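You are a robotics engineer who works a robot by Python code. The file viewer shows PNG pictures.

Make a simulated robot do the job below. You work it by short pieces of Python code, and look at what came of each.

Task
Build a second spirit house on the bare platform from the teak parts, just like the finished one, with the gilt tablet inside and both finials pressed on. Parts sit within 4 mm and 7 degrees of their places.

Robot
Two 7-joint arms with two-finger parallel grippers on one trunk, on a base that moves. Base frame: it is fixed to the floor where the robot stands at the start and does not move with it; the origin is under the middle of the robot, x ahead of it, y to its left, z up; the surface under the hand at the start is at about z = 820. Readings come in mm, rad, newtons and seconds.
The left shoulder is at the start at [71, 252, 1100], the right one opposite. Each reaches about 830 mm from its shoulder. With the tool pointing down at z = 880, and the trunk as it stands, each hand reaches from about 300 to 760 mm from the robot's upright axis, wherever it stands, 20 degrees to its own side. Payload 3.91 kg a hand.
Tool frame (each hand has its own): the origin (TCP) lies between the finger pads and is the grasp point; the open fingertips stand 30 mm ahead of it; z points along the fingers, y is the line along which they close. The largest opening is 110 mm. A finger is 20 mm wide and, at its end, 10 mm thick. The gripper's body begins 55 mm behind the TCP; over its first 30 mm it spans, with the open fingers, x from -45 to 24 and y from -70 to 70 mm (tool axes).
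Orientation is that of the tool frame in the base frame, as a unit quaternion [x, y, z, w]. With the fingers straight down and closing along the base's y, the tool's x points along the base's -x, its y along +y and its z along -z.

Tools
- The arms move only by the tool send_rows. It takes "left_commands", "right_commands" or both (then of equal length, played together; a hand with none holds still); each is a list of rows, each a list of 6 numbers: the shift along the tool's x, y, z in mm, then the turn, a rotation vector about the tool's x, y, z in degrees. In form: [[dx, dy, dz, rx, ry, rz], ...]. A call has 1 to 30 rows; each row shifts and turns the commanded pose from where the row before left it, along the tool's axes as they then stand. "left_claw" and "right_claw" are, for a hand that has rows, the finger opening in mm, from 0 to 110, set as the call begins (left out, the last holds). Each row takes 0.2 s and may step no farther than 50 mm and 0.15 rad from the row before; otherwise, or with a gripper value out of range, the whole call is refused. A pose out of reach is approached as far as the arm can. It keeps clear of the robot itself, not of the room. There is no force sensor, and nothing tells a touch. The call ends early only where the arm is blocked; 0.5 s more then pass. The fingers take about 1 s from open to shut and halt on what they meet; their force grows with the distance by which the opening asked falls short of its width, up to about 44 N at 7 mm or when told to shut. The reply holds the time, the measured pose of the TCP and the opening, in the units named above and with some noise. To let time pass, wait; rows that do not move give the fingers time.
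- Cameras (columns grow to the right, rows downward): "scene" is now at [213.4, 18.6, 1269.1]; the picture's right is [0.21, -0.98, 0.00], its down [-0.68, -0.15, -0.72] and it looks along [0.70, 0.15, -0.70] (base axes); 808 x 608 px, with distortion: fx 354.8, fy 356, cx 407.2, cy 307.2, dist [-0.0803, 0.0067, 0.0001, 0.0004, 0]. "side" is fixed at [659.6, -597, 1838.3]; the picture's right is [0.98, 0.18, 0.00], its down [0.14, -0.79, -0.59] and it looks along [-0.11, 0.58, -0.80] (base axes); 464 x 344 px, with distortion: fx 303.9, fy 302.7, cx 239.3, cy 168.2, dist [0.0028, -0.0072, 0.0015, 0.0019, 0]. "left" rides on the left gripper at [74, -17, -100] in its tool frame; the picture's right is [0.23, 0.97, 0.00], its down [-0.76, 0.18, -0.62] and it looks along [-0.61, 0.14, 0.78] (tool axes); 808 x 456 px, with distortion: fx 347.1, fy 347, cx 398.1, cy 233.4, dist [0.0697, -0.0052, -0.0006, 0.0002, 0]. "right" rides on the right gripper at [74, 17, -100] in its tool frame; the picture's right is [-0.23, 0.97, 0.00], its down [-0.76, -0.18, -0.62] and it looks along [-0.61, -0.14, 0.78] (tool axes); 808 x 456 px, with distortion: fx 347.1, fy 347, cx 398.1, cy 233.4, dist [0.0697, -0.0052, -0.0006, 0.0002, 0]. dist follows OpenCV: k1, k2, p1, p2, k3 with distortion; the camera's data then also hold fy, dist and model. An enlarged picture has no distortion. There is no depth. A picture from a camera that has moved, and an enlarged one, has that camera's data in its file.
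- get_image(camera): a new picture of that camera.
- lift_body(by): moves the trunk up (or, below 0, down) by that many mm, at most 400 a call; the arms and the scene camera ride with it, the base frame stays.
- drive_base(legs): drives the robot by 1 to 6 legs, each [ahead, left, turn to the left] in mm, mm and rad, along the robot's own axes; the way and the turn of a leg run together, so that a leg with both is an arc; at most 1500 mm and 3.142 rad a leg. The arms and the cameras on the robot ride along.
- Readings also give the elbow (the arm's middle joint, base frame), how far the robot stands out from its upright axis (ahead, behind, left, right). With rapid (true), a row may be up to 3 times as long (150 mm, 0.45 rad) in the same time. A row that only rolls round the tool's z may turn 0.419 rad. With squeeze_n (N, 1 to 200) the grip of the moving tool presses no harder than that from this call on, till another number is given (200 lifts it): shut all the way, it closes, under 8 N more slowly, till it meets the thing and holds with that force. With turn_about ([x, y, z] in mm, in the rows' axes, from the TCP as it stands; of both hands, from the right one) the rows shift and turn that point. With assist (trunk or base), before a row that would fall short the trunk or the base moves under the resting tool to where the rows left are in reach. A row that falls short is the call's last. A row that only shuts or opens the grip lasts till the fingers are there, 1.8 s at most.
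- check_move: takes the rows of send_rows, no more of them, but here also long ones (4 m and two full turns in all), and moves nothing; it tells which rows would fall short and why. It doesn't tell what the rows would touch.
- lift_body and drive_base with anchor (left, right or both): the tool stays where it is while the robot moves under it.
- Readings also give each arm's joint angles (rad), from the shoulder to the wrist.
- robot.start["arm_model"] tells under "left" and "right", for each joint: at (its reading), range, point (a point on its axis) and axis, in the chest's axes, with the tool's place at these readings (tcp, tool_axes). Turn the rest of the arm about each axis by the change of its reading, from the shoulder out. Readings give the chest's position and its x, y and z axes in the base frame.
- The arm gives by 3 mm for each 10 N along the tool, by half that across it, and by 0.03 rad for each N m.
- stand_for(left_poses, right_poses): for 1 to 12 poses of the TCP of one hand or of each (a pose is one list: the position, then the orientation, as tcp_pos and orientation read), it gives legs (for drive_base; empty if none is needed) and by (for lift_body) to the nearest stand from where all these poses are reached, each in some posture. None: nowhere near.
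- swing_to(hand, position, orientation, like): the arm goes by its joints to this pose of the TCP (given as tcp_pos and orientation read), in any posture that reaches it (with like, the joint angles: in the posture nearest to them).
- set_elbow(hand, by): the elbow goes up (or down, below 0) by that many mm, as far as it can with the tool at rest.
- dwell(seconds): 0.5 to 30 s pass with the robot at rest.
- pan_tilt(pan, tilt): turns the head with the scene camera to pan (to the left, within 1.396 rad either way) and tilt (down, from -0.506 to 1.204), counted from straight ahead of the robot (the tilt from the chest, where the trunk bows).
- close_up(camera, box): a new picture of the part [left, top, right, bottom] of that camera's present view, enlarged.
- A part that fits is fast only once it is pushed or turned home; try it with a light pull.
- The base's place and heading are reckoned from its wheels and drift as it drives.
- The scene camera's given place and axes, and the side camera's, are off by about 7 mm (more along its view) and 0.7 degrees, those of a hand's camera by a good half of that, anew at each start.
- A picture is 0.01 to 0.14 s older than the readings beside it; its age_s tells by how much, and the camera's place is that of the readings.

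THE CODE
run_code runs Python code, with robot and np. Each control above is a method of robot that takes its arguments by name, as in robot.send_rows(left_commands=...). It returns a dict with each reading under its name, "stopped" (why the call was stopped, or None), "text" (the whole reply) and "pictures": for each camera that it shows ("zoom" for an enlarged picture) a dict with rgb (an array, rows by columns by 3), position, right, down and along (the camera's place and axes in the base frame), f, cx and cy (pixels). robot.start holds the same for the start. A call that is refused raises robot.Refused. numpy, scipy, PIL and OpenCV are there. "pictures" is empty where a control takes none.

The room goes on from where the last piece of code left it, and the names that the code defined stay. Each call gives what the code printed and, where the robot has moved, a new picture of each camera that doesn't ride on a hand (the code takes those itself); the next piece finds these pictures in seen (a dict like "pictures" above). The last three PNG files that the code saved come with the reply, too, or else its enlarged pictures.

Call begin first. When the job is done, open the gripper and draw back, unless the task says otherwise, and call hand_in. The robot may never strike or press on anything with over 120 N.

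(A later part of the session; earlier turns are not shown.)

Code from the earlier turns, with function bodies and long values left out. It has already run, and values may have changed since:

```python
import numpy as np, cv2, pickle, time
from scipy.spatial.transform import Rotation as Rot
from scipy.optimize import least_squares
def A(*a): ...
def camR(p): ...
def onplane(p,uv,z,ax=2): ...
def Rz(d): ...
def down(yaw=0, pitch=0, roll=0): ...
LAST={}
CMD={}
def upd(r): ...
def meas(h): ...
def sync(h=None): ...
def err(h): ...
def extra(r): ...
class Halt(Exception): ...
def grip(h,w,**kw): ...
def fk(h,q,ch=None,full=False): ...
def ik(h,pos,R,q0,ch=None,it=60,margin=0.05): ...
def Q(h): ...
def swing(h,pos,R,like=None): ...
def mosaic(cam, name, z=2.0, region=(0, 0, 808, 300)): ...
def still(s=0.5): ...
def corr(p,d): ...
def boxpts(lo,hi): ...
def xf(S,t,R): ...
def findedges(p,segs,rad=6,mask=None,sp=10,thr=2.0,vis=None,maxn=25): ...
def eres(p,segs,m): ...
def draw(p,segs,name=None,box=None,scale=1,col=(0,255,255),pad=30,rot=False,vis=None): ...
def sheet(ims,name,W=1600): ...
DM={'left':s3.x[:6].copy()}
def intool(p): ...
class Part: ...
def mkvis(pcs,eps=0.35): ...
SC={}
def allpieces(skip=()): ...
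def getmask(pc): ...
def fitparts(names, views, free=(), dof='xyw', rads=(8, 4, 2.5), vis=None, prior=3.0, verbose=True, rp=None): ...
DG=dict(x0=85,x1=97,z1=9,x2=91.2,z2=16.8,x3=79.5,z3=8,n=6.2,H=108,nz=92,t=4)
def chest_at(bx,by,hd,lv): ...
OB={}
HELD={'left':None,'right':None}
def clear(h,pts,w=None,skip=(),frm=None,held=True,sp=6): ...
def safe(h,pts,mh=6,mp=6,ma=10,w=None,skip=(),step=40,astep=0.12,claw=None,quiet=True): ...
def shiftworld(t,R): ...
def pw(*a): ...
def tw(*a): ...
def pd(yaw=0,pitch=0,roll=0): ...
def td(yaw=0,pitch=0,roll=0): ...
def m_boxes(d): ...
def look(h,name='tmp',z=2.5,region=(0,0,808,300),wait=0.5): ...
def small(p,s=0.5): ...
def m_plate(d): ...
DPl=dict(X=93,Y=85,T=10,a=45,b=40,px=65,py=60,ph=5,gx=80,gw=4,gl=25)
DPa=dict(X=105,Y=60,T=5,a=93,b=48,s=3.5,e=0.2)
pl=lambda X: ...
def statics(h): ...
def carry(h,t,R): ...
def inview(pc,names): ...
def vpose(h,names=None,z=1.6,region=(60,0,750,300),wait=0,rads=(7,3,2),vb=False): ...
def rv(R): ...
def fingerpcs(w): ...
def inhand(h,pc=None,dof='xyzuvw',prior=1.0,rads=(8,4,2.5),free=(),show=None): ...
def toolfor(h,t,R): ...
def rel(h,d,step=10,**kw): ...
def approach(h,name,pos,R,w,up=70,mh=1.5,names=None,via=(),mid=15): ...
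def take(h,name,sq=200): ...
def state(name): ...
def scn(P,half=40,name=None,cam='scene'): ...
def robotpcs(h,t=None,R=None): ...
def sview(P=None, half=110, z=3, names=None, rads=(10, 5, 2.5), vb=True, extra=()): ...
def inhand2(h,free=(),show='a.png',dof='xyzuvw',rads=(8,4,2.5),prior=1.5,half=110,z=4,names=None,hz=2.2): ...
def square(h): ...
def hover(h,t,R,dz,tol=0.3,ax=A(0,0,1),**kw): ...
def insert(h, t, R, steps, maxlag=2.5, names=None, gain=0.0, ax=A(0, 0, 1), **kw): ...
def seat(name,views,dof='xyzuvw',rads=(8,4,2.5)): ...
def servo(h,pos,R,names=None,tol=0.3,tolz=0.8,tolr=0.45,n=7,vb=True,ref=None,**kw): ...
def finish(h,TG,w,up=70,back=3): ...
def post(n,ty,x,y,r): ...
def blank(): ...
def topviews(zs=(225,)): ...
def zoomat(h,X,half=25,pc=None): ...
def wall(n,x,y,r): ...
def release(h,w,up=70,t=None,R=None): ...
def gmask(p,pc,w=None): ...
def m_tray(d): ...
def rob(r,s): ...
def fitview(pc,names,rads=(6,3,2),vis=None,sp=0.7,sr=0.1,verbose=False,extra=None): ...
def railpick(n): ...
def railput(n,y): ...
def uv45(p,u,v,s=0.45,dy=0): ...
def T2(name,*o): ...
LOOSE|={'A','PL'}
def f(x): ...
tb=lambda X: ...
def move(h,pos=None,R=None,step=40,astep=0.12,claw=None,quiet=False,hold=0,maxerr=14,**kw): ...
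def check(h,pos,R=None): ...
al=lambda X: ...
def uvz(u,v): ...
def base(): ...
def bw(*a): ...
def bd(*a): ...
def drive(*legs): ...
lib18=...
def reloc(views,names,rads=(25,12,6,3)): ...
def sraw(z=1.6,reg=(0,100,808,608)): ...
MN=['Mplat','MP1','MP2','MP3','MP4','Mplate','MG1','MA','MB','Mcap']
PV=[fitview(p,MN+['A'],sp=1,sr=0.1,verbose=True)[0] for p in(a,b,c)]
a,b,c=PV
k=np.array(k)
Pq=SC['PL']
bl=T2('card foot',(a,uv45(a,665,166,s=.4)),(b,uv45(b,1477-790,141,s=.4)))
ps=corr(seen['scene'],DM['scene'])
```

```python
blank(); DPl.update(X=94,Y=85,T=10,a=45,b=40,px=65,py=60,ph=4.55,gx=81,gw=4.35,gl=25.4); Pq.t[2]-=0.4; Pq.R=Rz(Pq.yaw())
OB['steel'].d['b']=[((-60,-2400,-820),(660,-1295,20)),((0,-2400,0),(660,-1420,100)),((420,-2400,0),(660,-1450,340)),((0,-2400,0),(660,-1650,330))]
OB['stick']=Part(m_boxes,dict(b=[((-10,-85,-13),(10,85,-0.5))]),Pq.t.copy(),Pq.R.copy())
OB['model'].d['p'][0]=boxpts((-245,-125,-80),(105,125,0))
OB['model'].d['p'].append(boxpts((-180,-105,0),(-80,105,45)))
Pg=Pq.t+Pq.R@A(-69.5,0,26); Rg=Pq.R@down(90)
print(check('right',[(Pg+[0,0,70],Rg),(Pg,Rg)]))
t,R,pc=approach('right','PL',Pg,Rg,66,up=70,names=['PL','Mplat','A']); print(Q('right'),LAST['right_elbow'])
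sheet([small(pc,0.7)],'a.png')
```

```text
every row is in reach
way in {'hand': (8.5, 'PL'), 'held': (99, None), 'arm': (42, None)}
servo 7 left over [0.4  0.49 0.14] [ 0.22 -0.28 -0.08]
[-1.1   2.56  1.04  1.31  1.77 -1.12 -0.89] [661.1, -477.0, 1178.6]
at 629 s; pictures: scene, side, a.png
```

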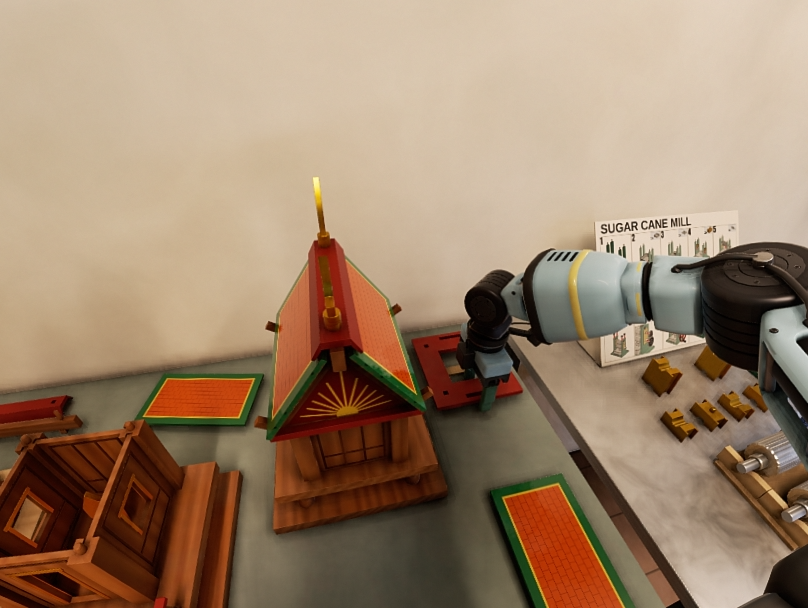

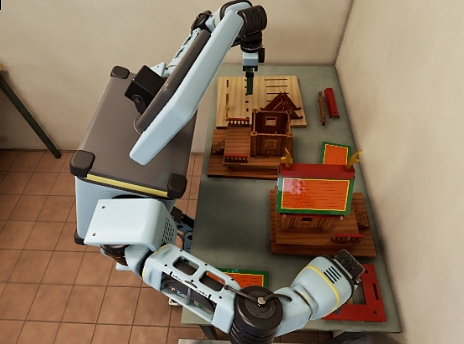

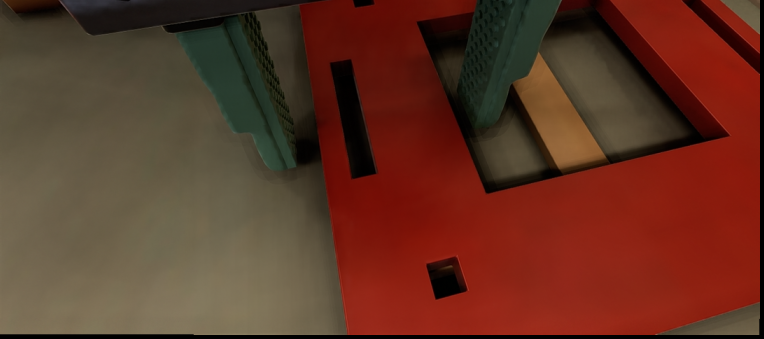

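```python
t,R,pc=vpose('right',['PL','Mplat','A']); HELD['right']=('PL',R.T@(Pq.t-t),R.T@Pq.R); print(HELD['right'])
grip('right',0,squeeze_n=200); still(0.5)
pc=look('right',z=2,region=(60,0,750,300)); inhand('right',pc,prior=2)
rel('right',(0,0,15),step=5); rel('right',(0,0,45),step=12)
pc=look('right',z=2,region=(60,0,750,300)); inhand('right',pc,prior=2,rads=(15,8,4,2),show='a.png'); print(LAST['right_opening'],rv(HELD['right'][2]@np.round(HELD['right'][2]).T),err('right'))
```

```text
('PL', array([ -0.34, -70.  ,  25.49]), array([[ 0.  , -1.  ,  0.  ],
       [-1.  , -0.  ,  0.01],
       [-0.01, -0.  , -1.  ]]))
right opening 48.1 err [-1.   -0.56  0.28] [-0.19  0.2  -0.07] right joints allow a turn about the tool's z of: [3.84, -2.094]
 n 225 med 0.32 in 0.92 {} sd [0.04 0.02 0.04 0.03 0.07 0.02]
in hand [ -0.32 -69.74  25.6 ] change [0.02 0.26 0.12] [-0.03  0.05  0.05]
 n 239 med 0.36 in 0.85 {} sd [0.03 0.02 0.04 0.03 0.06 0.02]
in hand [ -0.4  -69.67  25.55] change [-0.08  0.07 -0.05] [ 0.01 -0.12 -0.05]
48.1 [ 0.31 -0.25  0.08] (array([ 0.3 , -0.46, -1.32]), array([-0.2 ,  0.37, -0.15]))
at 634 s; pictures: scene, side, a.png
```

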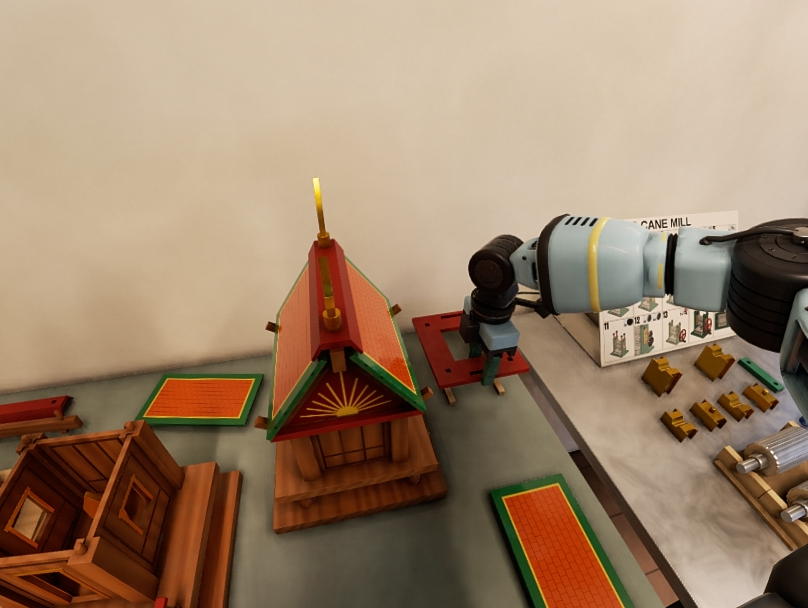

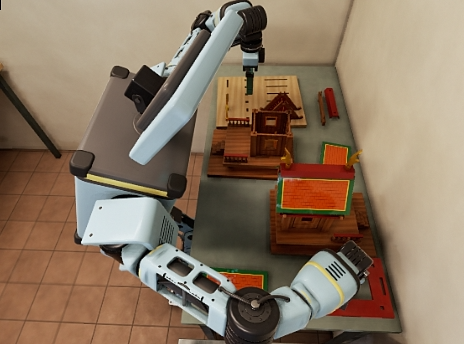

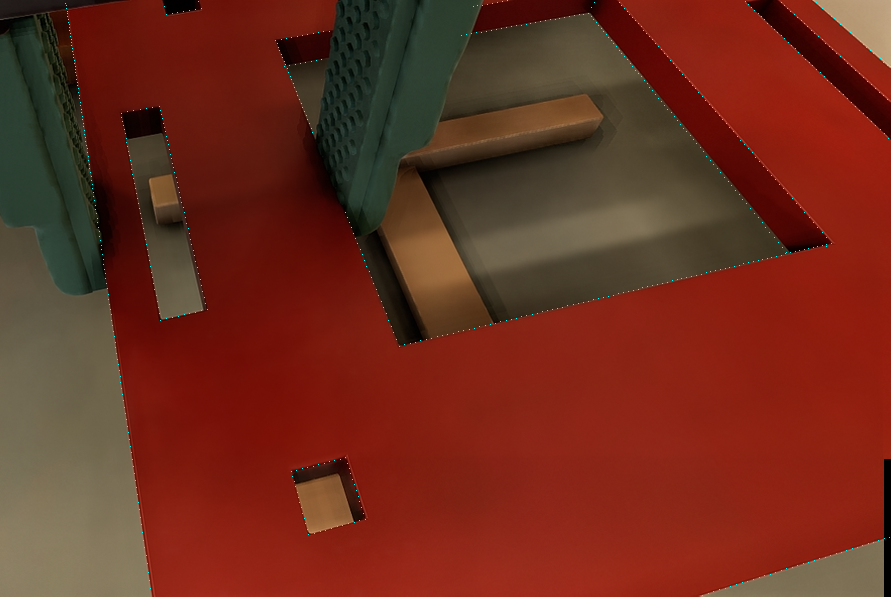

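```python
blank(); OB['stick'].d['b']=[((-85,-85,-13),(85,85,-0.5))]; sync('right')
safe('right',[(CMD['right'][0]+[-15,-35,60],CMD['right'][1]),(A(720,-380,1030),CMD['right'][1]),(bw(300,-340,1100),bd(90))],mh=15,mp=15,step=25,quiet=False); print(Q('right'))
def ikpath(h,q,pts,ch,frm):
    p0,Ra=frm; worst=9
    for p1,Rb in pts:
        r_=Rot.from_matrix(Ra.T@Rb).as_rotvec()
        for i in range(1,9):
            q,e=ik(h,p0+(p1-p0)*i/8,Ra@Rot.from_rotvec(r_*i/8).as_matrix(),q,ch,it=30,margin=0.1)
            if e>0: return None
        p0,Ra=p1,Rb
    return q
for st in[(160,140,8.6),(150,140,25),(150,120,35),(130,150,35),(170,110,45)]:
    ch=chest_at(*st,70); frm=(A(st[0],st[1],0)+Rz(st[2])@A(300,-340,1100),down(90+st[2]))
    q=ikpath('right',Q('right'),[(pw(-69.5,0,205),pd(90)),(pw(-69.5,0,150),pd(90))],ch,frm)
    print(st,q,None if q is None else fk('right',q,ch,True)[2][3])
```

```text
right [ 606.8 -411.8 1100.2] [-1.65 -1.8   0.2 ] [ 0.34 -0.14  0.22] {'hand': (40, None), 'held': (32.6, 'model'), 'arm': (42, None)}
[-0.3   1.71  1.12  2.4   1.96 -1.76 -0.59]
(160, 140, 8.6) None None
(150, 140, 25) None None
(150, 120, 35) [-0.62  2.47  1.15  2.16  1.9  -1.3   0.27] [ 643.54  -68.01 1309.47]
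(130, 150, 35) [-0.54  2.37  1.05  2.19  1.91 -1.29  0.18] [ 617.35  -73.19 1314.96]
(170, 110, 45) [-0.49  2.31  1.04  2.33  1.91 -1.28  0.42] [ 687.07  -49.04 1317.02]
at 638 s; pictures: scene, side, a.png
```

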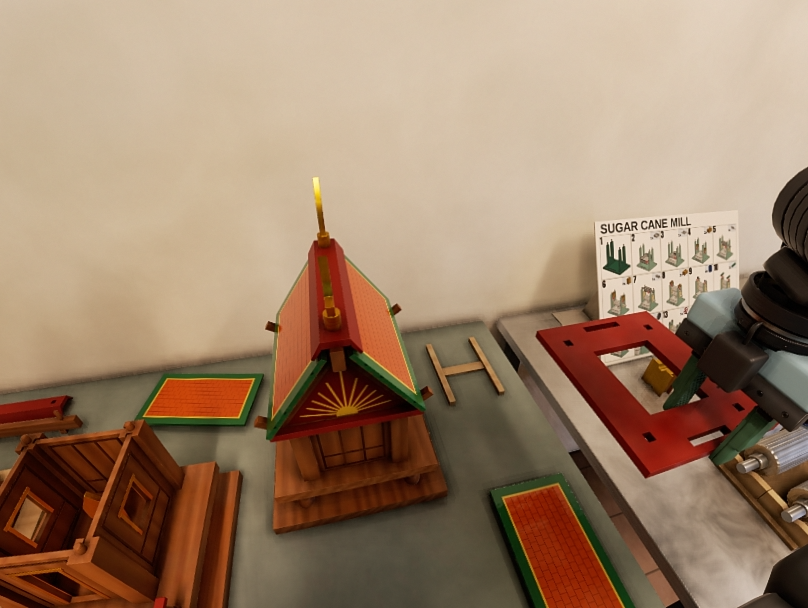

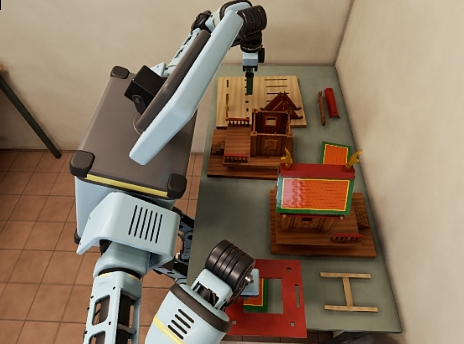

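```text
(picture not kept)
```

```python
blank(); drive([-190,0,0])
def simswing(h,q1):
    q0=Q(h); p0,R0_=fk(h,q0); p1,_=fk(h,q1); out=[]
    for s_ in np.linspace(0,1,21):
        p,R,J,_=fk(h,q0+(q1-q0)*s_,None,True); out.append(np.r_[p-(p0+(p1-p0)*s_),np.linalg.norm(rv(R@R0_.T)),J[3]])
    out=np.array(out); print('dev min',out.min(0),'max',out.max(0))
for P in[bw(330,-380,1100),bw(380,-400,1100),bw(400,-450,1110)]:
    q=Q('right'); qa,e=ik('right',P,bd(90),q,margin=0.1); qb=qa.copy(); qb[0]+=np.pi; qb[1]=np.pi-qb[1]; qb[2]-=np.pi
    qb,e2=ik('right',P,bd(90),qb,margin=0.2); print(qa,e,qb,e2); simswing('right',qb)
```

```text
drive None  [63.9, -150.9, 0.155] table frame [-337.34 -934.2  -820.14] [98.8, -142.7, 1180.5]
[-0.32  1.69  1.1   2.26  1.88 -1.8  -0.75] 0.0 [ 2.82  1.46 -2.04  2.26  1.88 -1.8  -0.75] 0.0
dev min [  -7.99  -23.3   -11.69    0.    226.03 -714.76 1181.94] max [   0.      3.33    0.98    7.36  261.07 -702.27 1221.07]
[-0.38  1.78  1.07  2.07  1.84 -1.74 -0.88] 0.0 [ 2.76  1.36 -2.07  2.07  1.84 -1.74 -0.88] 0.0
dev min [  -9.15  -22.85  -20.26    0.    230.24 -714.05 1173.04] max [   0.62   12.11    0.36   10.53  282.17 -693.78 1229.93]
[-0.37  1.77  1.07  1.91  1.8  -1.79 -1.06] 0.0 [ 2.77  1.38 -2.08  1.91  1.8  -1.79 -1.06] 0.0
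dev min [  -6.67  -20.72  -22.04    0.    229.89 -714.11 1174.35] max [   2.68   12.36    0.85   10.15  278.46 -695.68 1226.92]
at 640 s; pictures: scene, side, a.png
```

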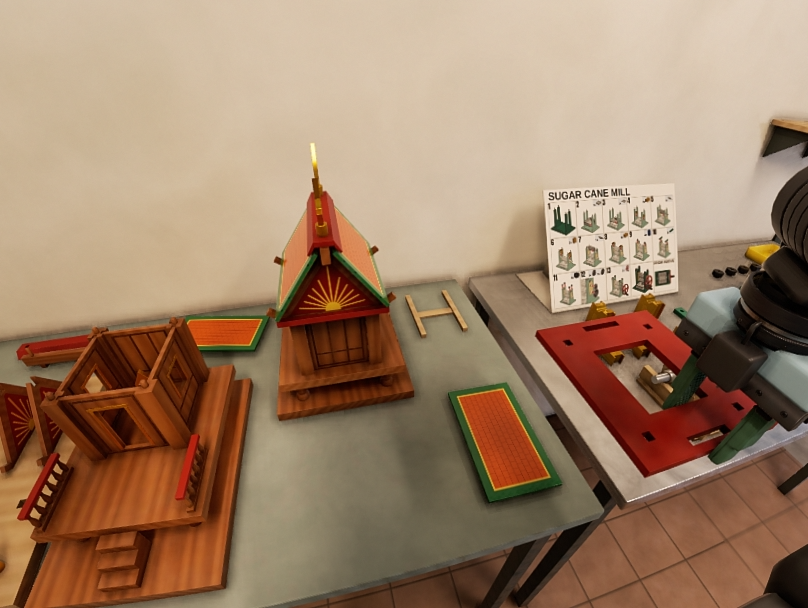

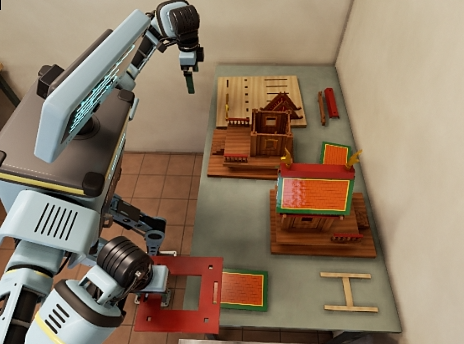

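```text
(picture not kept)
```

```python
blank(); P=bw(360,-370,1100); safe('right',[(P,bd(90))],mh=20,mp=20,step=25)
qb=Q('right').copy(); qb[0]+=np.pi; qb[1]=np.pi-qb[1]; qb[2]-=np.pi; qb,e2=ik('right',P,bd(90),qb,margin=0.25); print(Q('right'),qb,e2); simswing('right',qb)
swing('right',P,bd(90),qb)
drive([0,265,0]); drive([60,0,0]); robot.pan_tilt(pan=0.15,tilt=0.7)
ps=sraw(); reloc([ps],MN+['plat','tray','P1','P2','P3','P4','R1','R2','G1','G2'])
print(LAST['left_elbow'],LAST['right_elbow'])
print(check('right',[(pw(-150,-130,215),pd(90)),(pw(-69.5,0,205),pd(90)),(pw(-69.5,0,150),pd(90))]))
```

```text
[-0.35  1.8   1.06  2.18  1.88 -1.72 -0.76] [ 2.72  1.36 -1.99  2.18  1.87 -1.74 -0.76] 0.0
dev min [ -18.    -48.98  -23.47    0.    226.09 -715.36 1176.14] max [   0.      4.53    2.08   12.73  283.7  -692.42 1237.99]
Traceback (most recent call last):
  File "code80", line 4, in <module>
    swing('right',P,bd(90),qb)
    ~~~~~^^^^^^^^^^^^^^^^^^^^^
  File "code9", line 4, in swing
    r=upd(robot.swing_to(hand=h,position=[float(x) for x in pos],orientation=quat(R),**kw))
          ~~~~~~~~~~~~~~^^^^^^^^^^^^^^^^^^^^^^^^^^^^^^^^^^^^^^^^^^^^^^^^^^^^^^^^^^^^^^^^^^
Refused: it found no way there; nothing moved
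at 641 s; pictures: scene, side, a.png
```

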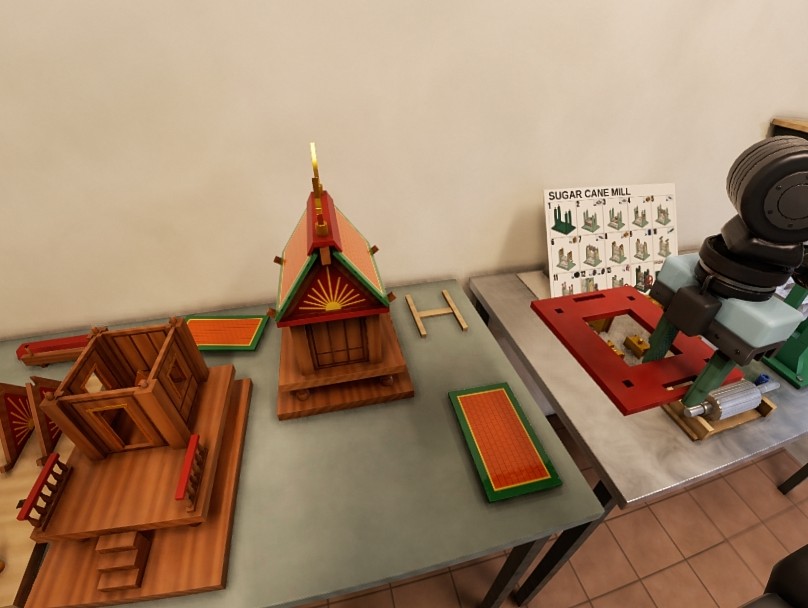

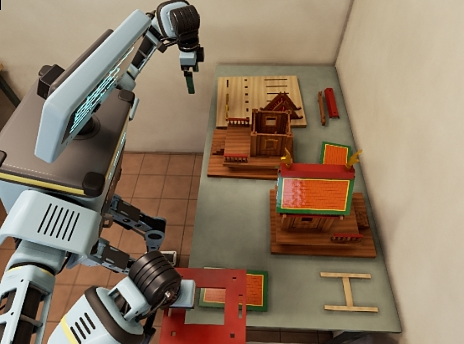

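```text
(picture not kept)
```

```python
blank(); fin=SC['Mplat'].t+SC['Mplat'].R@A(100,0,330); out=[]
for bx in(-20,20,60,100):
  for by in(60,100,140):
    for hd in(25,35,45):
        st=(bx,by,hd); ch=chest_at(*st,70); O=A(bx,by,0); frm=(O+Rz(hd)@A(360,-370,1100),down(90+hd))
        q=ikpath('right',Q('right'),[(pw(-69.5,0,205),pd(90)),(pw(-69.5,0,150),pd(90))],ch,frm)
        if q is None: continue
        el=fk('right',q,ch,True)[2][3]; le=O+Rz(hd)@((A(*LAST['left_elbow'])-base()[0])@base()[1]); lh=O+Rz(hd)@A(330,340,1190)
        print(st,q,el.round(),'finial %.0f'%np.linalg.norm(el-fin),'wall %.0f %.0f'%(-tb(le)[1],-tb(lh)[1]))
```

```text
(-20, 60, 45) [-0.64  2.33  1.    1.68  1.91 -1.38 -0.18] [ 510.  -82. 1286.] finial 176 wall 159 244
(-20, 100, 35) [-0.81  2.45  1.23  1.59  1.85 -1.46 -0.25] [ 490.  -81. 1263.] finial 190 wall 94 222
(-20, 100, 45) [-0.6   2.21  0.98  1.78  1.88 -1.41 -0.18] [ 510.  -82. 1280.] finial 175 wall 119 204
(-20, 140, 35) [-0.65  2.38  1.02  1.7   1.92 -1.37 -0.29] [ 479.  -74. 1290.] finial 207 wall 54 183
(-20, 140, 45) [-0.55  2.08  0.97  1.88  1.84 -1.45 -0.2 ] [ 505.  -83. 1268.] finial 177 wall 80 165
(20, 60, 45) [-0.61  2.33  1.    1.81  1.91 -1.36 -0.06] [ 548.  -84. 1293.] finial 144 wall 165 250
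(20, 100, 35) [-0.72  2.46  1.14  1.73  1.89 -1.39 -0.14] [ 524.  -84. 1283.] finial 162 wall 100 228
(20, 100, 45) [-0.57  2.2   0.99  1.92  1.87 -1.39 -0.06] [ 548.  -85. 1285.] finial 141 wall 125 210
(20, 140, 35) [-0.62  2.37  1.02  1.84  1.92 -1.35 -0.16] [ 516.  -81. 1296.] finial 175 wall 60 189
(20, 140, 45) [-0.52  2.07  0.97  2.01  1.84 -1.44 -0.07] [ 543.  -87. 1271.] finial 141 wall 86 171
(60, 60, 45) [-0.58  2.34  1.01  1.93  1.91 -1.33  0.07] [ 585.  -81. 1300.] finial 117 wall 171 256
(60, 100, 35) [-0.7   2.46  1.14  1.86  1.9  -1.37 -0.01] [ 561.  -84. 1291.] finial 132 wall 106 234
(60, 100, 45) [-0.54  2.22  0.99  2.04  1.88 -1.37  0.07] [ 585.  -83. 1291.] finial 111 wall 131 216
(60, 140, 35) [-0.59  2.37  1.03  1.97  1.91 -1.32 -0.04] [ 553.  -82. 1303.] finial 145 wall 66 195
(60, 140, 45) [-0.5   2.08  0.98  2.13  1.84 -1.42  0.05] [ 582.  -86. 1277.] finial 107 wall 92 176
(100, 60, 45) [-0.56  2.37  1.02  2.03  1.92 -1.3   0.19] [ 621.  -74. 1309.] finial 98 wall 177 262
(100, 100, 35) [-0.72  2.46  1.22  1.97  1.87 -1.39  0.12] [ 603.  -82. 1286.] finial 94 wall 112 240
(100, 100, 45) [-0.52  2.25  1.    2.14  1.89 -1.34  0.19] [ 623.  -76. 1300.] finial 90 wall 137 222
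(100, 140, 35) [-0.56  2.39  1.04  2.08  1.92 -1.3   0.08] [ 590.  -78. 1312.] finial 121 wall 72 201
(100, 140, 45) [-0.48  2.11  0.99  2.25  1.86 -1.39  0.18] [ 621.  -79. 1285.] finial 80 wall 97 182
at 641 s; pictures: a.png
```

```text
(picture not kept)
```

```python
blank(); sync('right'); safe('right',[(bw(295,-340,1105),bd(90))],mh=20,mp=20,step=25)
def goto(x,y,hd=None):
    O,R=base(); d=(A(x,y,0)-O)@R; drive([d[0],d[1],0])
    if hd is not None: drive([0,0,np.radians(hd)-LAST['robot x, y, heading'][2]])
goto(-20,85,43); robot.pan_tilt(pan=-0.5,tilt=0.65); print(LAST['left_elbow'],LAST['right_elbow'],meas('right')[0])
carry('right',*meas('right')); ps=sraw(); reloc([ps],MN+['plat','tray','P1','P2','P3','P4','R1','R2','G1','G2'])
print(check('right',[(pw(-69.5,0,205),pd(90)),(pw(-69.5,0,150),pd(90))])); print(clear('right',[(pw(-69.5,0,205),pd(90)),(pw(-69.5,0,180),pd(90))]))
```

```text
drive None  [-19.8, 92.3, 0.154] table frame [-383.77 -681.22 -820.14] [15.6, 92.9, 1180.6]
drive None  [-18.6, 87.3, 0.746] table frame [-383.33 -686.35 -820.14] [8.8, 113.0, 1179.8]
[-273.5, 611.1, 1235.6] [454.0, -260.2, 1226.8] [ 429.5   38.5 1104.5]
reloc [-2.96  2.01  0.68 -0.25] n 706 med 0.64
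reloc [-0.    0.7  -0.06  0.16] n 706 med 0.23
reloc [ 0.11 -0.05 -0.02  0.02] n 706 med 0.18
reloc [ 0.02 -0.01  0.07  0.02] n 696 med 0.18
every row is in reach
{'hand': (27.2, 'W2'), 'held': (17.6, 'P4'), 'arm': (42, None)}
at 648 s; pictures: scene, side, a.png
```

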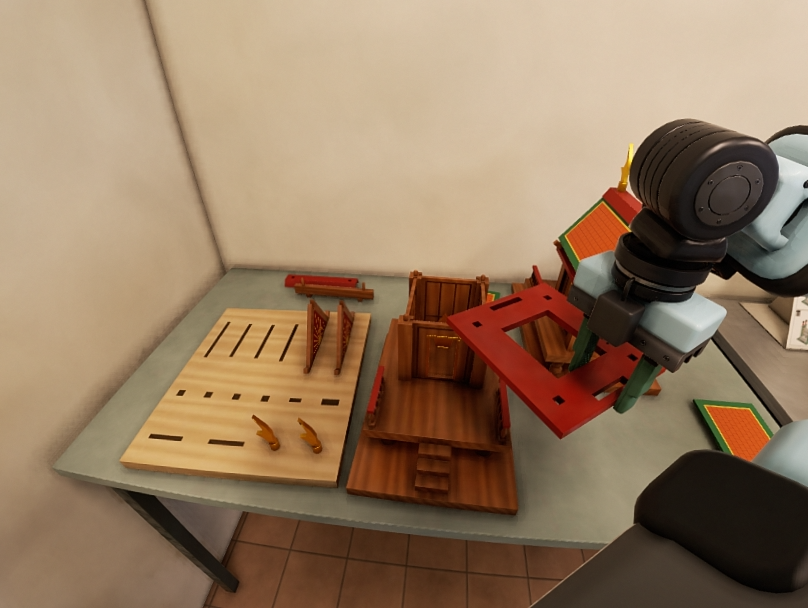

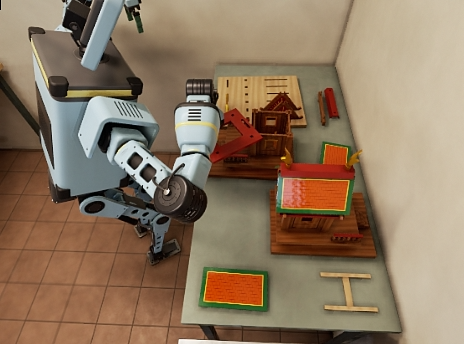

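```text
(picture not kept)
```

```python
LOOSE-={'PL'}; TG=(pw(0,0,125),SC['plat'].R.copy())
P,R=toolfor('right',TG[0]+[0,0,50],TG[1]); safe('right',[(P,R)],step=20,quiet=False); print(LAST['right_elbow'],Q('right'))
pc=look('right',z=2,region=(60,0,750,300)); inhand('right',pc,prior=1)
t,R,pc=vpose('right',z=2,region=(0,0,808,300),vb=True); print(state('PL'))
ps=sview(pw(0,0,100),half=90,z=4); vis=mkvis(allpieces()+robotpcs('right')); t0=(Pq.t.copy(),Pq.R.copy())
fitparts(['PL'],[ps],[],'xyzw',(5,3,2),vis=vis,prior=1); print(state('PL')); Pq.t,Pq.R=t0
E=np.concatenate([SC[n].edges() for n in('PL','plat','P1','P2','P3','P4','R1','R2')])
sheet([draw(pc,E,vis=mkvis(allpieces()),rot=True,scale=0.7),draw(ps,E,vis=vis,scale=0.8)],'a.png',2000)
```

```text
right [ 553.1  222.2 1099.4] [-1.41  0.14 -0.33] [0.01 0.12 0.28] {'hand': (35.2, 'P4'), 'held': (39.0, 'P1'), 'arm': (42, None)}
[495.3, -79.8, 1308.5] [-0.53  2.34  1.01  1.67  2.   -1.47 -0.23]
 n 255 med 0.35 in 0.73 {} sd [0.03 0.02 0.04 0.03 0.06 0.02]
in hand [ -0.3  -69.71  25.57] change [ 0.1  -0.04  0.01] [-0.    0.1   0.04]
view [ 0.25  0.02  0.82  0.01 -0.02  0.02] n 258 med 0.44 in 0.81
(array([ -1.81,   2.48, 173.83]), array([-0.16,  0.17,  0.33]))
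view [ 0.67  0.33  0.56 -0.04  0.09  0.  ] n 932 med 0.26 in 0.85
['PL'] n 111 med 0.16 in 1.00 {} sd [0.28 0.07 0.18 0.06]
(array([  0.2 ,   2.47, 172.56]), array([-0.16,  0.17,  0.39]))
at 652 s; pictures: scene, side, a.png
```

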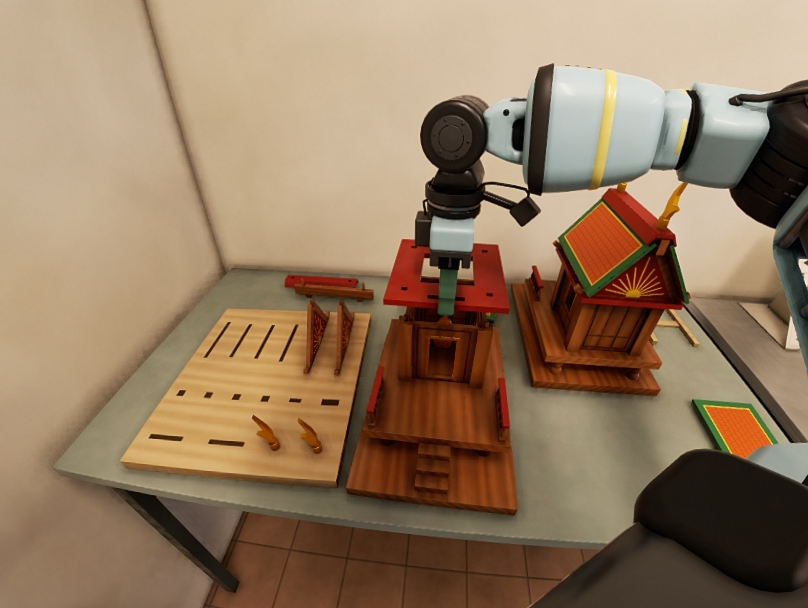

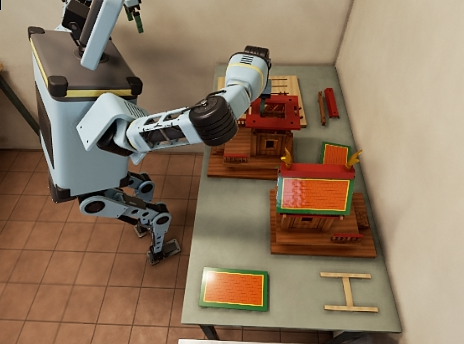

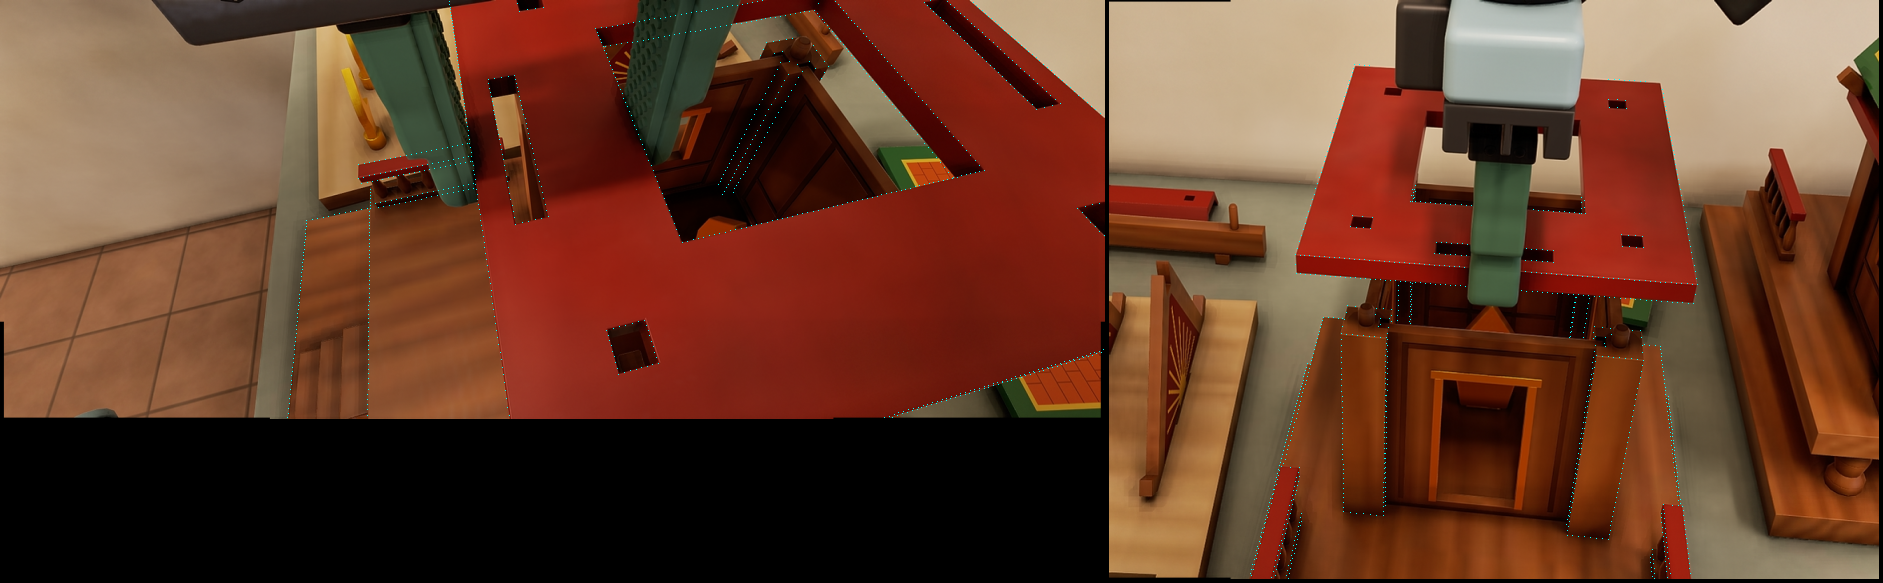

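```python
kw=dict(z=2,region=(0,0,808,300))
hover('right',*TG,26,tol=0.7,**kw); t,R,pc=hover('right',*TG,14,tol=0.3,tolr=0.25,**kw); print(state('PL'))
ps=sview(pw(0,0,100),half=90,z=4); vis=mkvis(allpieces()+robotpcs('right')); t0=(Pq.t.copy(),Pq.R.copy())
fitparts(['PL'],[ps],[],'xyw',(5,3,2),vis=vis,prior=1); print(state('PL')); Pq.t,Pq.R=t0
a=zoomat('right',pw(-65,-60,140),38); b=scn(pw(-65,0,135),40)
sheet([(255*(a['rgb'][::-1,::-1]/255.)**0.6).astype(np.uint8),b['rgb'][150:500]],'a.png',1700)
```

```text
servo 1 left over [ 0.38 -0.25 -0.15] [0.06 0.14 0.17]
servo 2 left over [ 0.25  0.22 -0.79] [ 0.14 -0.11  0.11]
(array([ -0.27,  -0.19, 139.79]), array([-0.13,  0.13, -0.11]))
view [ 0.75  0.7   0.65 -0.07  0.1  -0.01] n 691 med 0.24 in 0.85
['PL'] n 165 med 0.39 in 0.75 {} sd [0.09 0.1  0.07]
(array([ -1.69,  -0.2 , 139.79]), array([-0.13,  0.13, -0.22]))
at 655 s; pictures: scene, side, a.png
```

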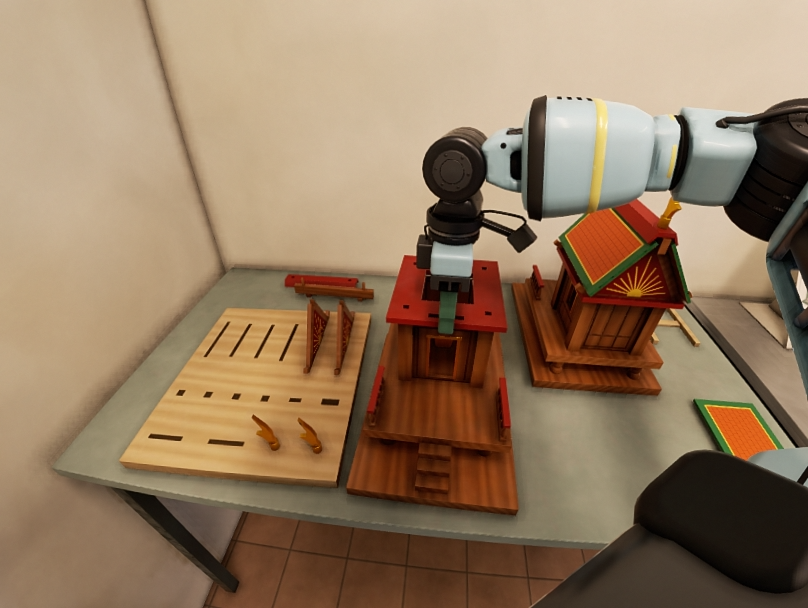

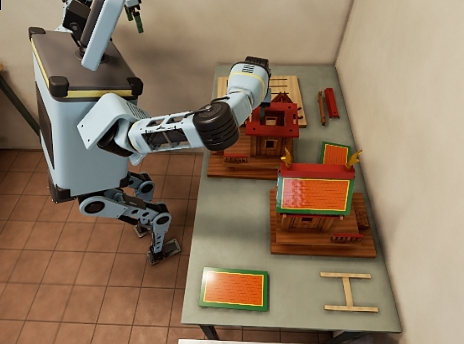

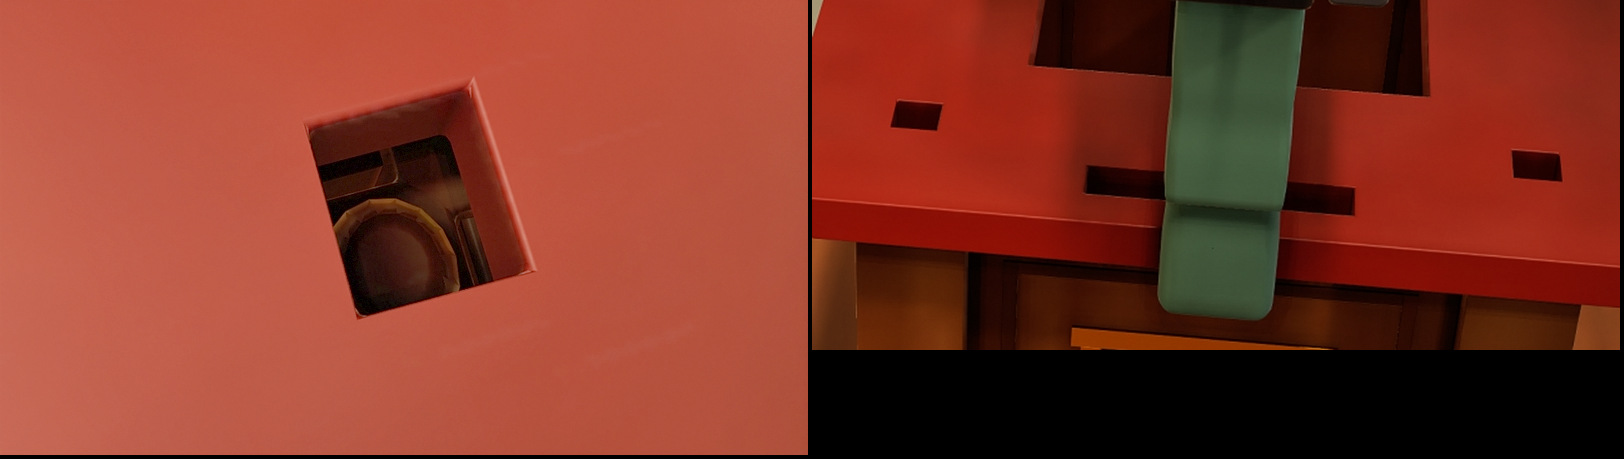

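```python
q=intool(a); n,tt,B=HELD['right']; ql=dict(q); ql['position']=(q['position']-tt)@B; ql['right'],ql['down'],ql['along']=camR(q)@B
f_=lambda u,v:(807-u,454-v)
print(onplane(ql,[f_(304,122),f_(473,78),f_(537,272),f_(357,320)],10).mean(0),onplane(ql,[f_(450,134)],0))
for zz in(-3,-4,-5,-8): print(zz,onplane(ql,[f_(387,259),f_(392,262)],zz).ravel())
ok=insert('right',*TG,[10,7,4,1,-1.5],maxlag=2.2,gain=0.3,**kw); print(ok)
a=zoomat('right',pw(-65,-60,135),38); b=scn(pw(-65,0,135),40)
sheet([(255*(a['rgb'][::-1,::-1]/255.)**0.6).astype(np.uint8),b['rgb'][100:550]],'a.png',1700)
```

```text
[-64.83 -59.77  10.  ] [[-60.25 -55.42   0.  ]]
-3 [-65.28 -60.24  -3.   -65.05 -60.45  -3.  ]
-4 [-65.12 -60.09  -4.   -64.89 -60.3   -4.  ]
-5 [-64.97 -59.94  -5.   -64.74 -60.15  -5.  ]
-8 [-64.5  -59.47  -8.   -64.27 -59.69  -8.  ]
  z 10.0 off [0.92 0.83 8.87] lag -1.1 tilt [-0.03  0.31 -0.19]
  z 7.0 off [0.64 0.59 5.54] lag -1.5 tilt [-0.11  0.26 -0.19]
  z 4.0 off [0.6 0.6 1.8] lag -2.2 tilt [-0.08  0.32 -0.2 ]
  z 1.0 off [-0.27  0.02 -0.24] lag -1.2 tilt [ 0.14 -0.06 -0.14]
  z -1.5 off [-0.3   0.1  -0.29] lag 1.2 tilt [ 0.11 -0.06 -0.17]
True
at 659 s; pictures: scene, side, a.png
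```

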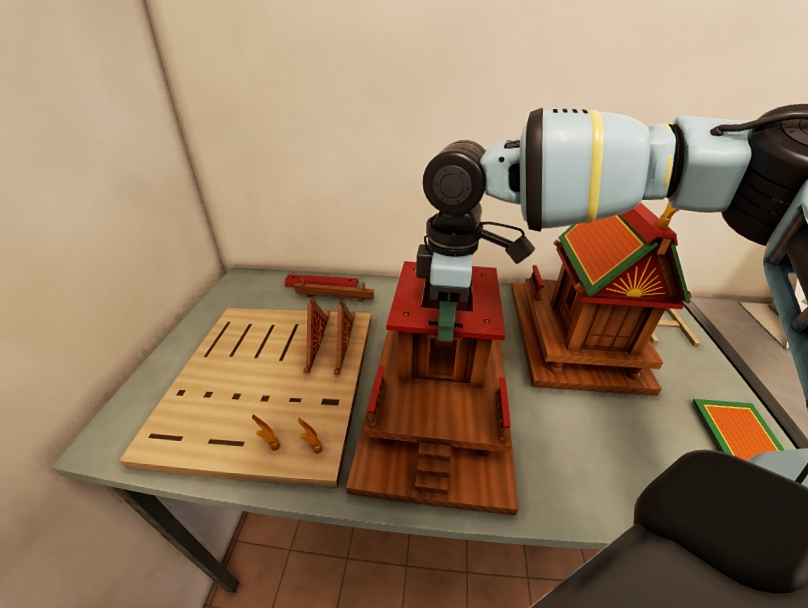

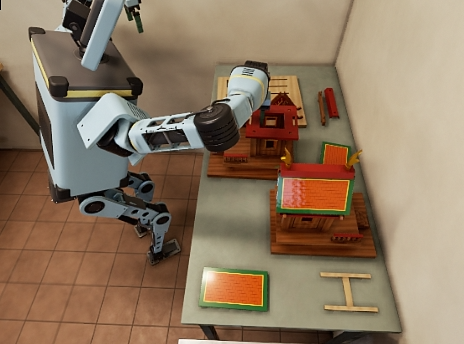

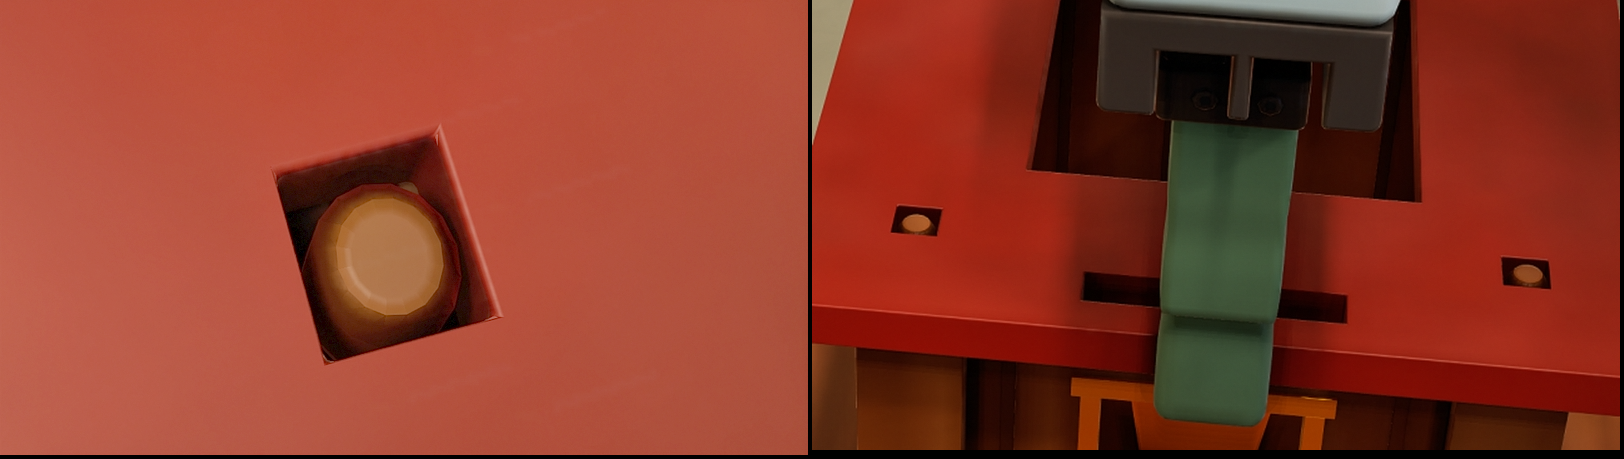

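```python
blank(); rel('right',(0,0,-2)); vpose('right',**kw); print(state('PL')); rel('right',(0,0,3.3)); release('right',64,60,*TG)
safe('right',[(pw(-150,-100,215),pd(70)),(bw(320,-340,1120),bd(20))],quiet=False)
drive([0,0,np.radians(8.6)-LAST['robot x, y, heading'][2]]); goto(120,105); robot.pan_tilt(pan=0.2,tilt=0.65)
print(LAST['left_elbow'],LAST['right_elbow'],meas('right')[0],meas('left')[0])
safe('left',[(tw(170,60,290),td(0,5))],claw=110,mh=25); pc=look('left',z=2)
reloc([pc,sraw()],MN+['plat','tray','P1','P2','P3','P4','R1','R2','G1','G2'])
pc,d=fitview(pc,['plat','tray','P3','R2','G1','G2'],verbose=True); ps=sview(pw(0,0,100),half=90,z=4); seat('PL',[pc,ps])
```

```text
(array([ -0.33,   0.04, 124.74]), array([ 0.11, -0.07, -0.18]))
right opening 63.9 err [-0.89  0.83 -0.24] [ 0.06 -0.26 -0.01] right joints allow a turn about the tool's z of: [3.316, -2.793]
right [ 444.2   54.6 1120.4] [-3.04 -1.12  0.4 ] [-0.28  0.23 -0.08] {'hand': (40, None), 'held': (99, None), 'arm': (42, None)}
drive None  [-19.5, 91.1, 0.153] table frame [-381.3  -686.07 -820.82] [16.1, 92.5, 1178.6]
drive None  [121.8, 104.7, 0.158] table frame [-239.55 -693.62 -820.82] [154.4, 109.6, 1177.7]
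[198.8, 681.6, 1232.3] [327.8, -440.0, 1253.0] [ 485.9 -180.8 1121.1] [ 392.2  491.8 1192.4]
reloc [ 0.6  -1.25  0.36 -0.09] n 2022 med 0.59
reloc [ 0.13 -0.09 -0.07  0.02] n 2022 med 0.49
reloc [ 0.07  0.07 -0.08 -0.  ] n 2018 med 0.43
reloc [ 0.01  0.02 -0.01 -0.01] n 1947 med 0.41
view [-0.26 -0.26  0.74  0.06 -0.06  0.01] n 535 med 0.25 in 0.92
view [ 1.15  0.46  0.14 -0.07  0.11  0.1 ] n 852 med 0.20 in 0.94
['PL'] n 255 med 0.16 in 1.00 {} sd [0.16 0.05 0.17 0.1  0.06 0.04]
PL [  0.64   0.04 124.47] [ 0.01 -0.02 -0.06]
at 671 s; pictures: scene, side, a.png
```

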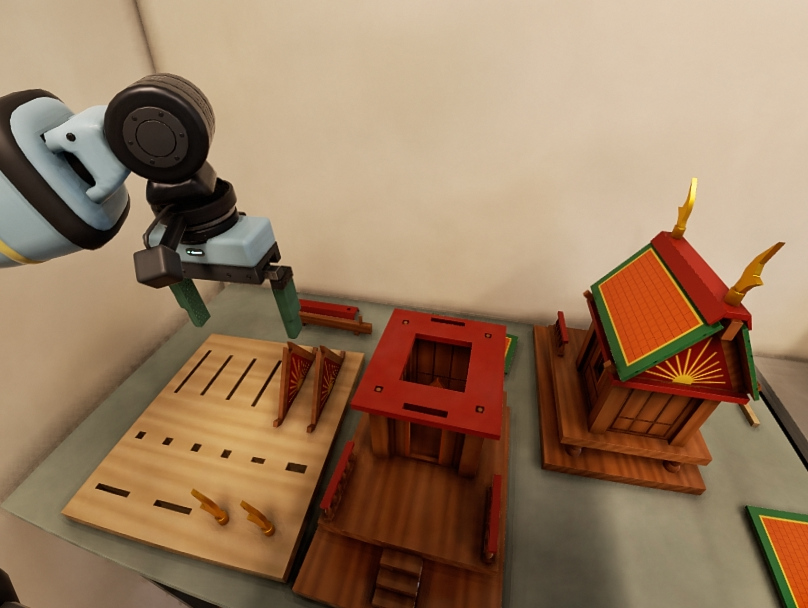

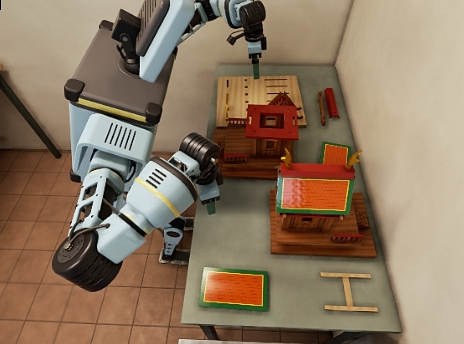

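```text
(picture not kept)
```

```python
blank(); SC['PL'].t,SC['PL'].R=pw(0,0,125),SC['plat'].R.copy()
def gablepick(n,x):
    p=CMD['left'][0]; SC[n].d=dict(DG,ten=0); P=SC[n].t+[0,0,88]
    approach('left',n,P,td(0),24,up=70,via=[(A(p[0],p[1],max(p[2],pw(0,0,250)[2])),CMD['left'][1]),(P+[0,0,200],td(0))])
    take('left',n); rel('left',(0,0,22),step=6); e=err('left')[0]; print(e)
    if e[2]<-4: raise Halt('held back')
    SC[n].d=DG; rel('left',(0,0,120),step=25)
    safe('left',[(P+[0,0,255],td(0)),(pw(x,120,285),pd(-45)),(pw(x,0,285),pd(-90)),(pw(x,0,265),pd(-90))],quiet=False)
DG.update(ten=15,tl=25,tw=3.8)
gablepick('G1',81)
pc,ps=inhand2('left',half=90,prior=0.7,rads=(5,3,2),names=['plat','PL','P1','P2','P3','P4']+MN); print(rv(HELD['left'][2]@np.round(HELD['left'][2]).T))
z=scn(SC['G1'].t,30,'b.png')
```

```text
way in {'hand': (8.1, 'G1'), 'held': (99, None), 'arm': (42, None)}
TOO NEAR {'hand': (5.9, 'G2'), 'held': (99, None), 'arm': (42, None)}
Traceback (most recent call last):
  File "code87", line 11, in <module>
    gablepick('G1',81)
    ~~~~~~~~~^^^^^^^^^
  File "code87", line 5, in gablepick
    approach('left',n,P,td(0),24,up=70,via=[(A(p[0],p[1],max(p[2],pw(0,0,250)[2])),CMD['left'][1]),(P+[0,0,200],td(0))])
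    ~~~~~~~~^^^^^^^^^^^^^^^^^^^^^^^^^^^^^^^^^^^^^^^^^^^^^^^^^^^^^^^^^^^^^^^^^^^^^^^^^^^^^^^^^^^^^^^^^^^^^^^^^^^^^^^^^^^^
Halt: near
at 671 s; pictures: a.png
```

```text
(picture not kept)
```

```python
blank(); grip('left',24)
gablepick('G1',81)
pc,ps=inhand2('left',half=90,prior=0.7,rads=(5,3,2),names=['plat','PL','P1','P2','P3','P4']+MN); print(rv(HELD['left'][2]@np.round(HELD['left'][2]).T))
z=scn(SC['G1'].t,30,'b.png')
```

```text
left opening 24.3 err [ 1.18 -1.38 -2.42] [-0.26 -0.1  -0.08] left joints allow a turn about the tool's z of: [4.014, -1.92]
way in {'hand': (8.1, 'G1'), 'held': (99, None), 'arm': (42, None)}
servo 1 left over [-0.37  0.2   0.16] [ 0.04  0.01 -0.1 ]
opening 7.8 grip [ 0.33  0.41 87.84] [   0.16 -180.     -0.  ]
[ 0.29 -1.9  -0.38]
left [ 705.3  237.  1162.1] [ 0.43 -2.13 -1.91] [-0.06 -0.41 -0.29] {'hand': (40, None), 'held': (27.2, 'PL'), 'arm': (42, None)}
view [ 0.46 -0.75 -0.55  0.13  0.03  0.16] n 366 med 0.43 in 0.85
view [ 0.8  -0.21 -0.12  0.01  0.11  0.1 ] n 266 med 0.18 in 0.94
['G1'] n 231 med 0.15 in 0.98 {} sd [0.08 0.05 0.07 0.05 0.05 0.07]
in hand [ 0.17  0.05 87.57] change [-0.17 -0.36 -0.27] [ 0.09  0.09 -0.04]
[0.09 0.1  0.06]
at 688 s; pictures: scene, side, a.png, b.png
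```

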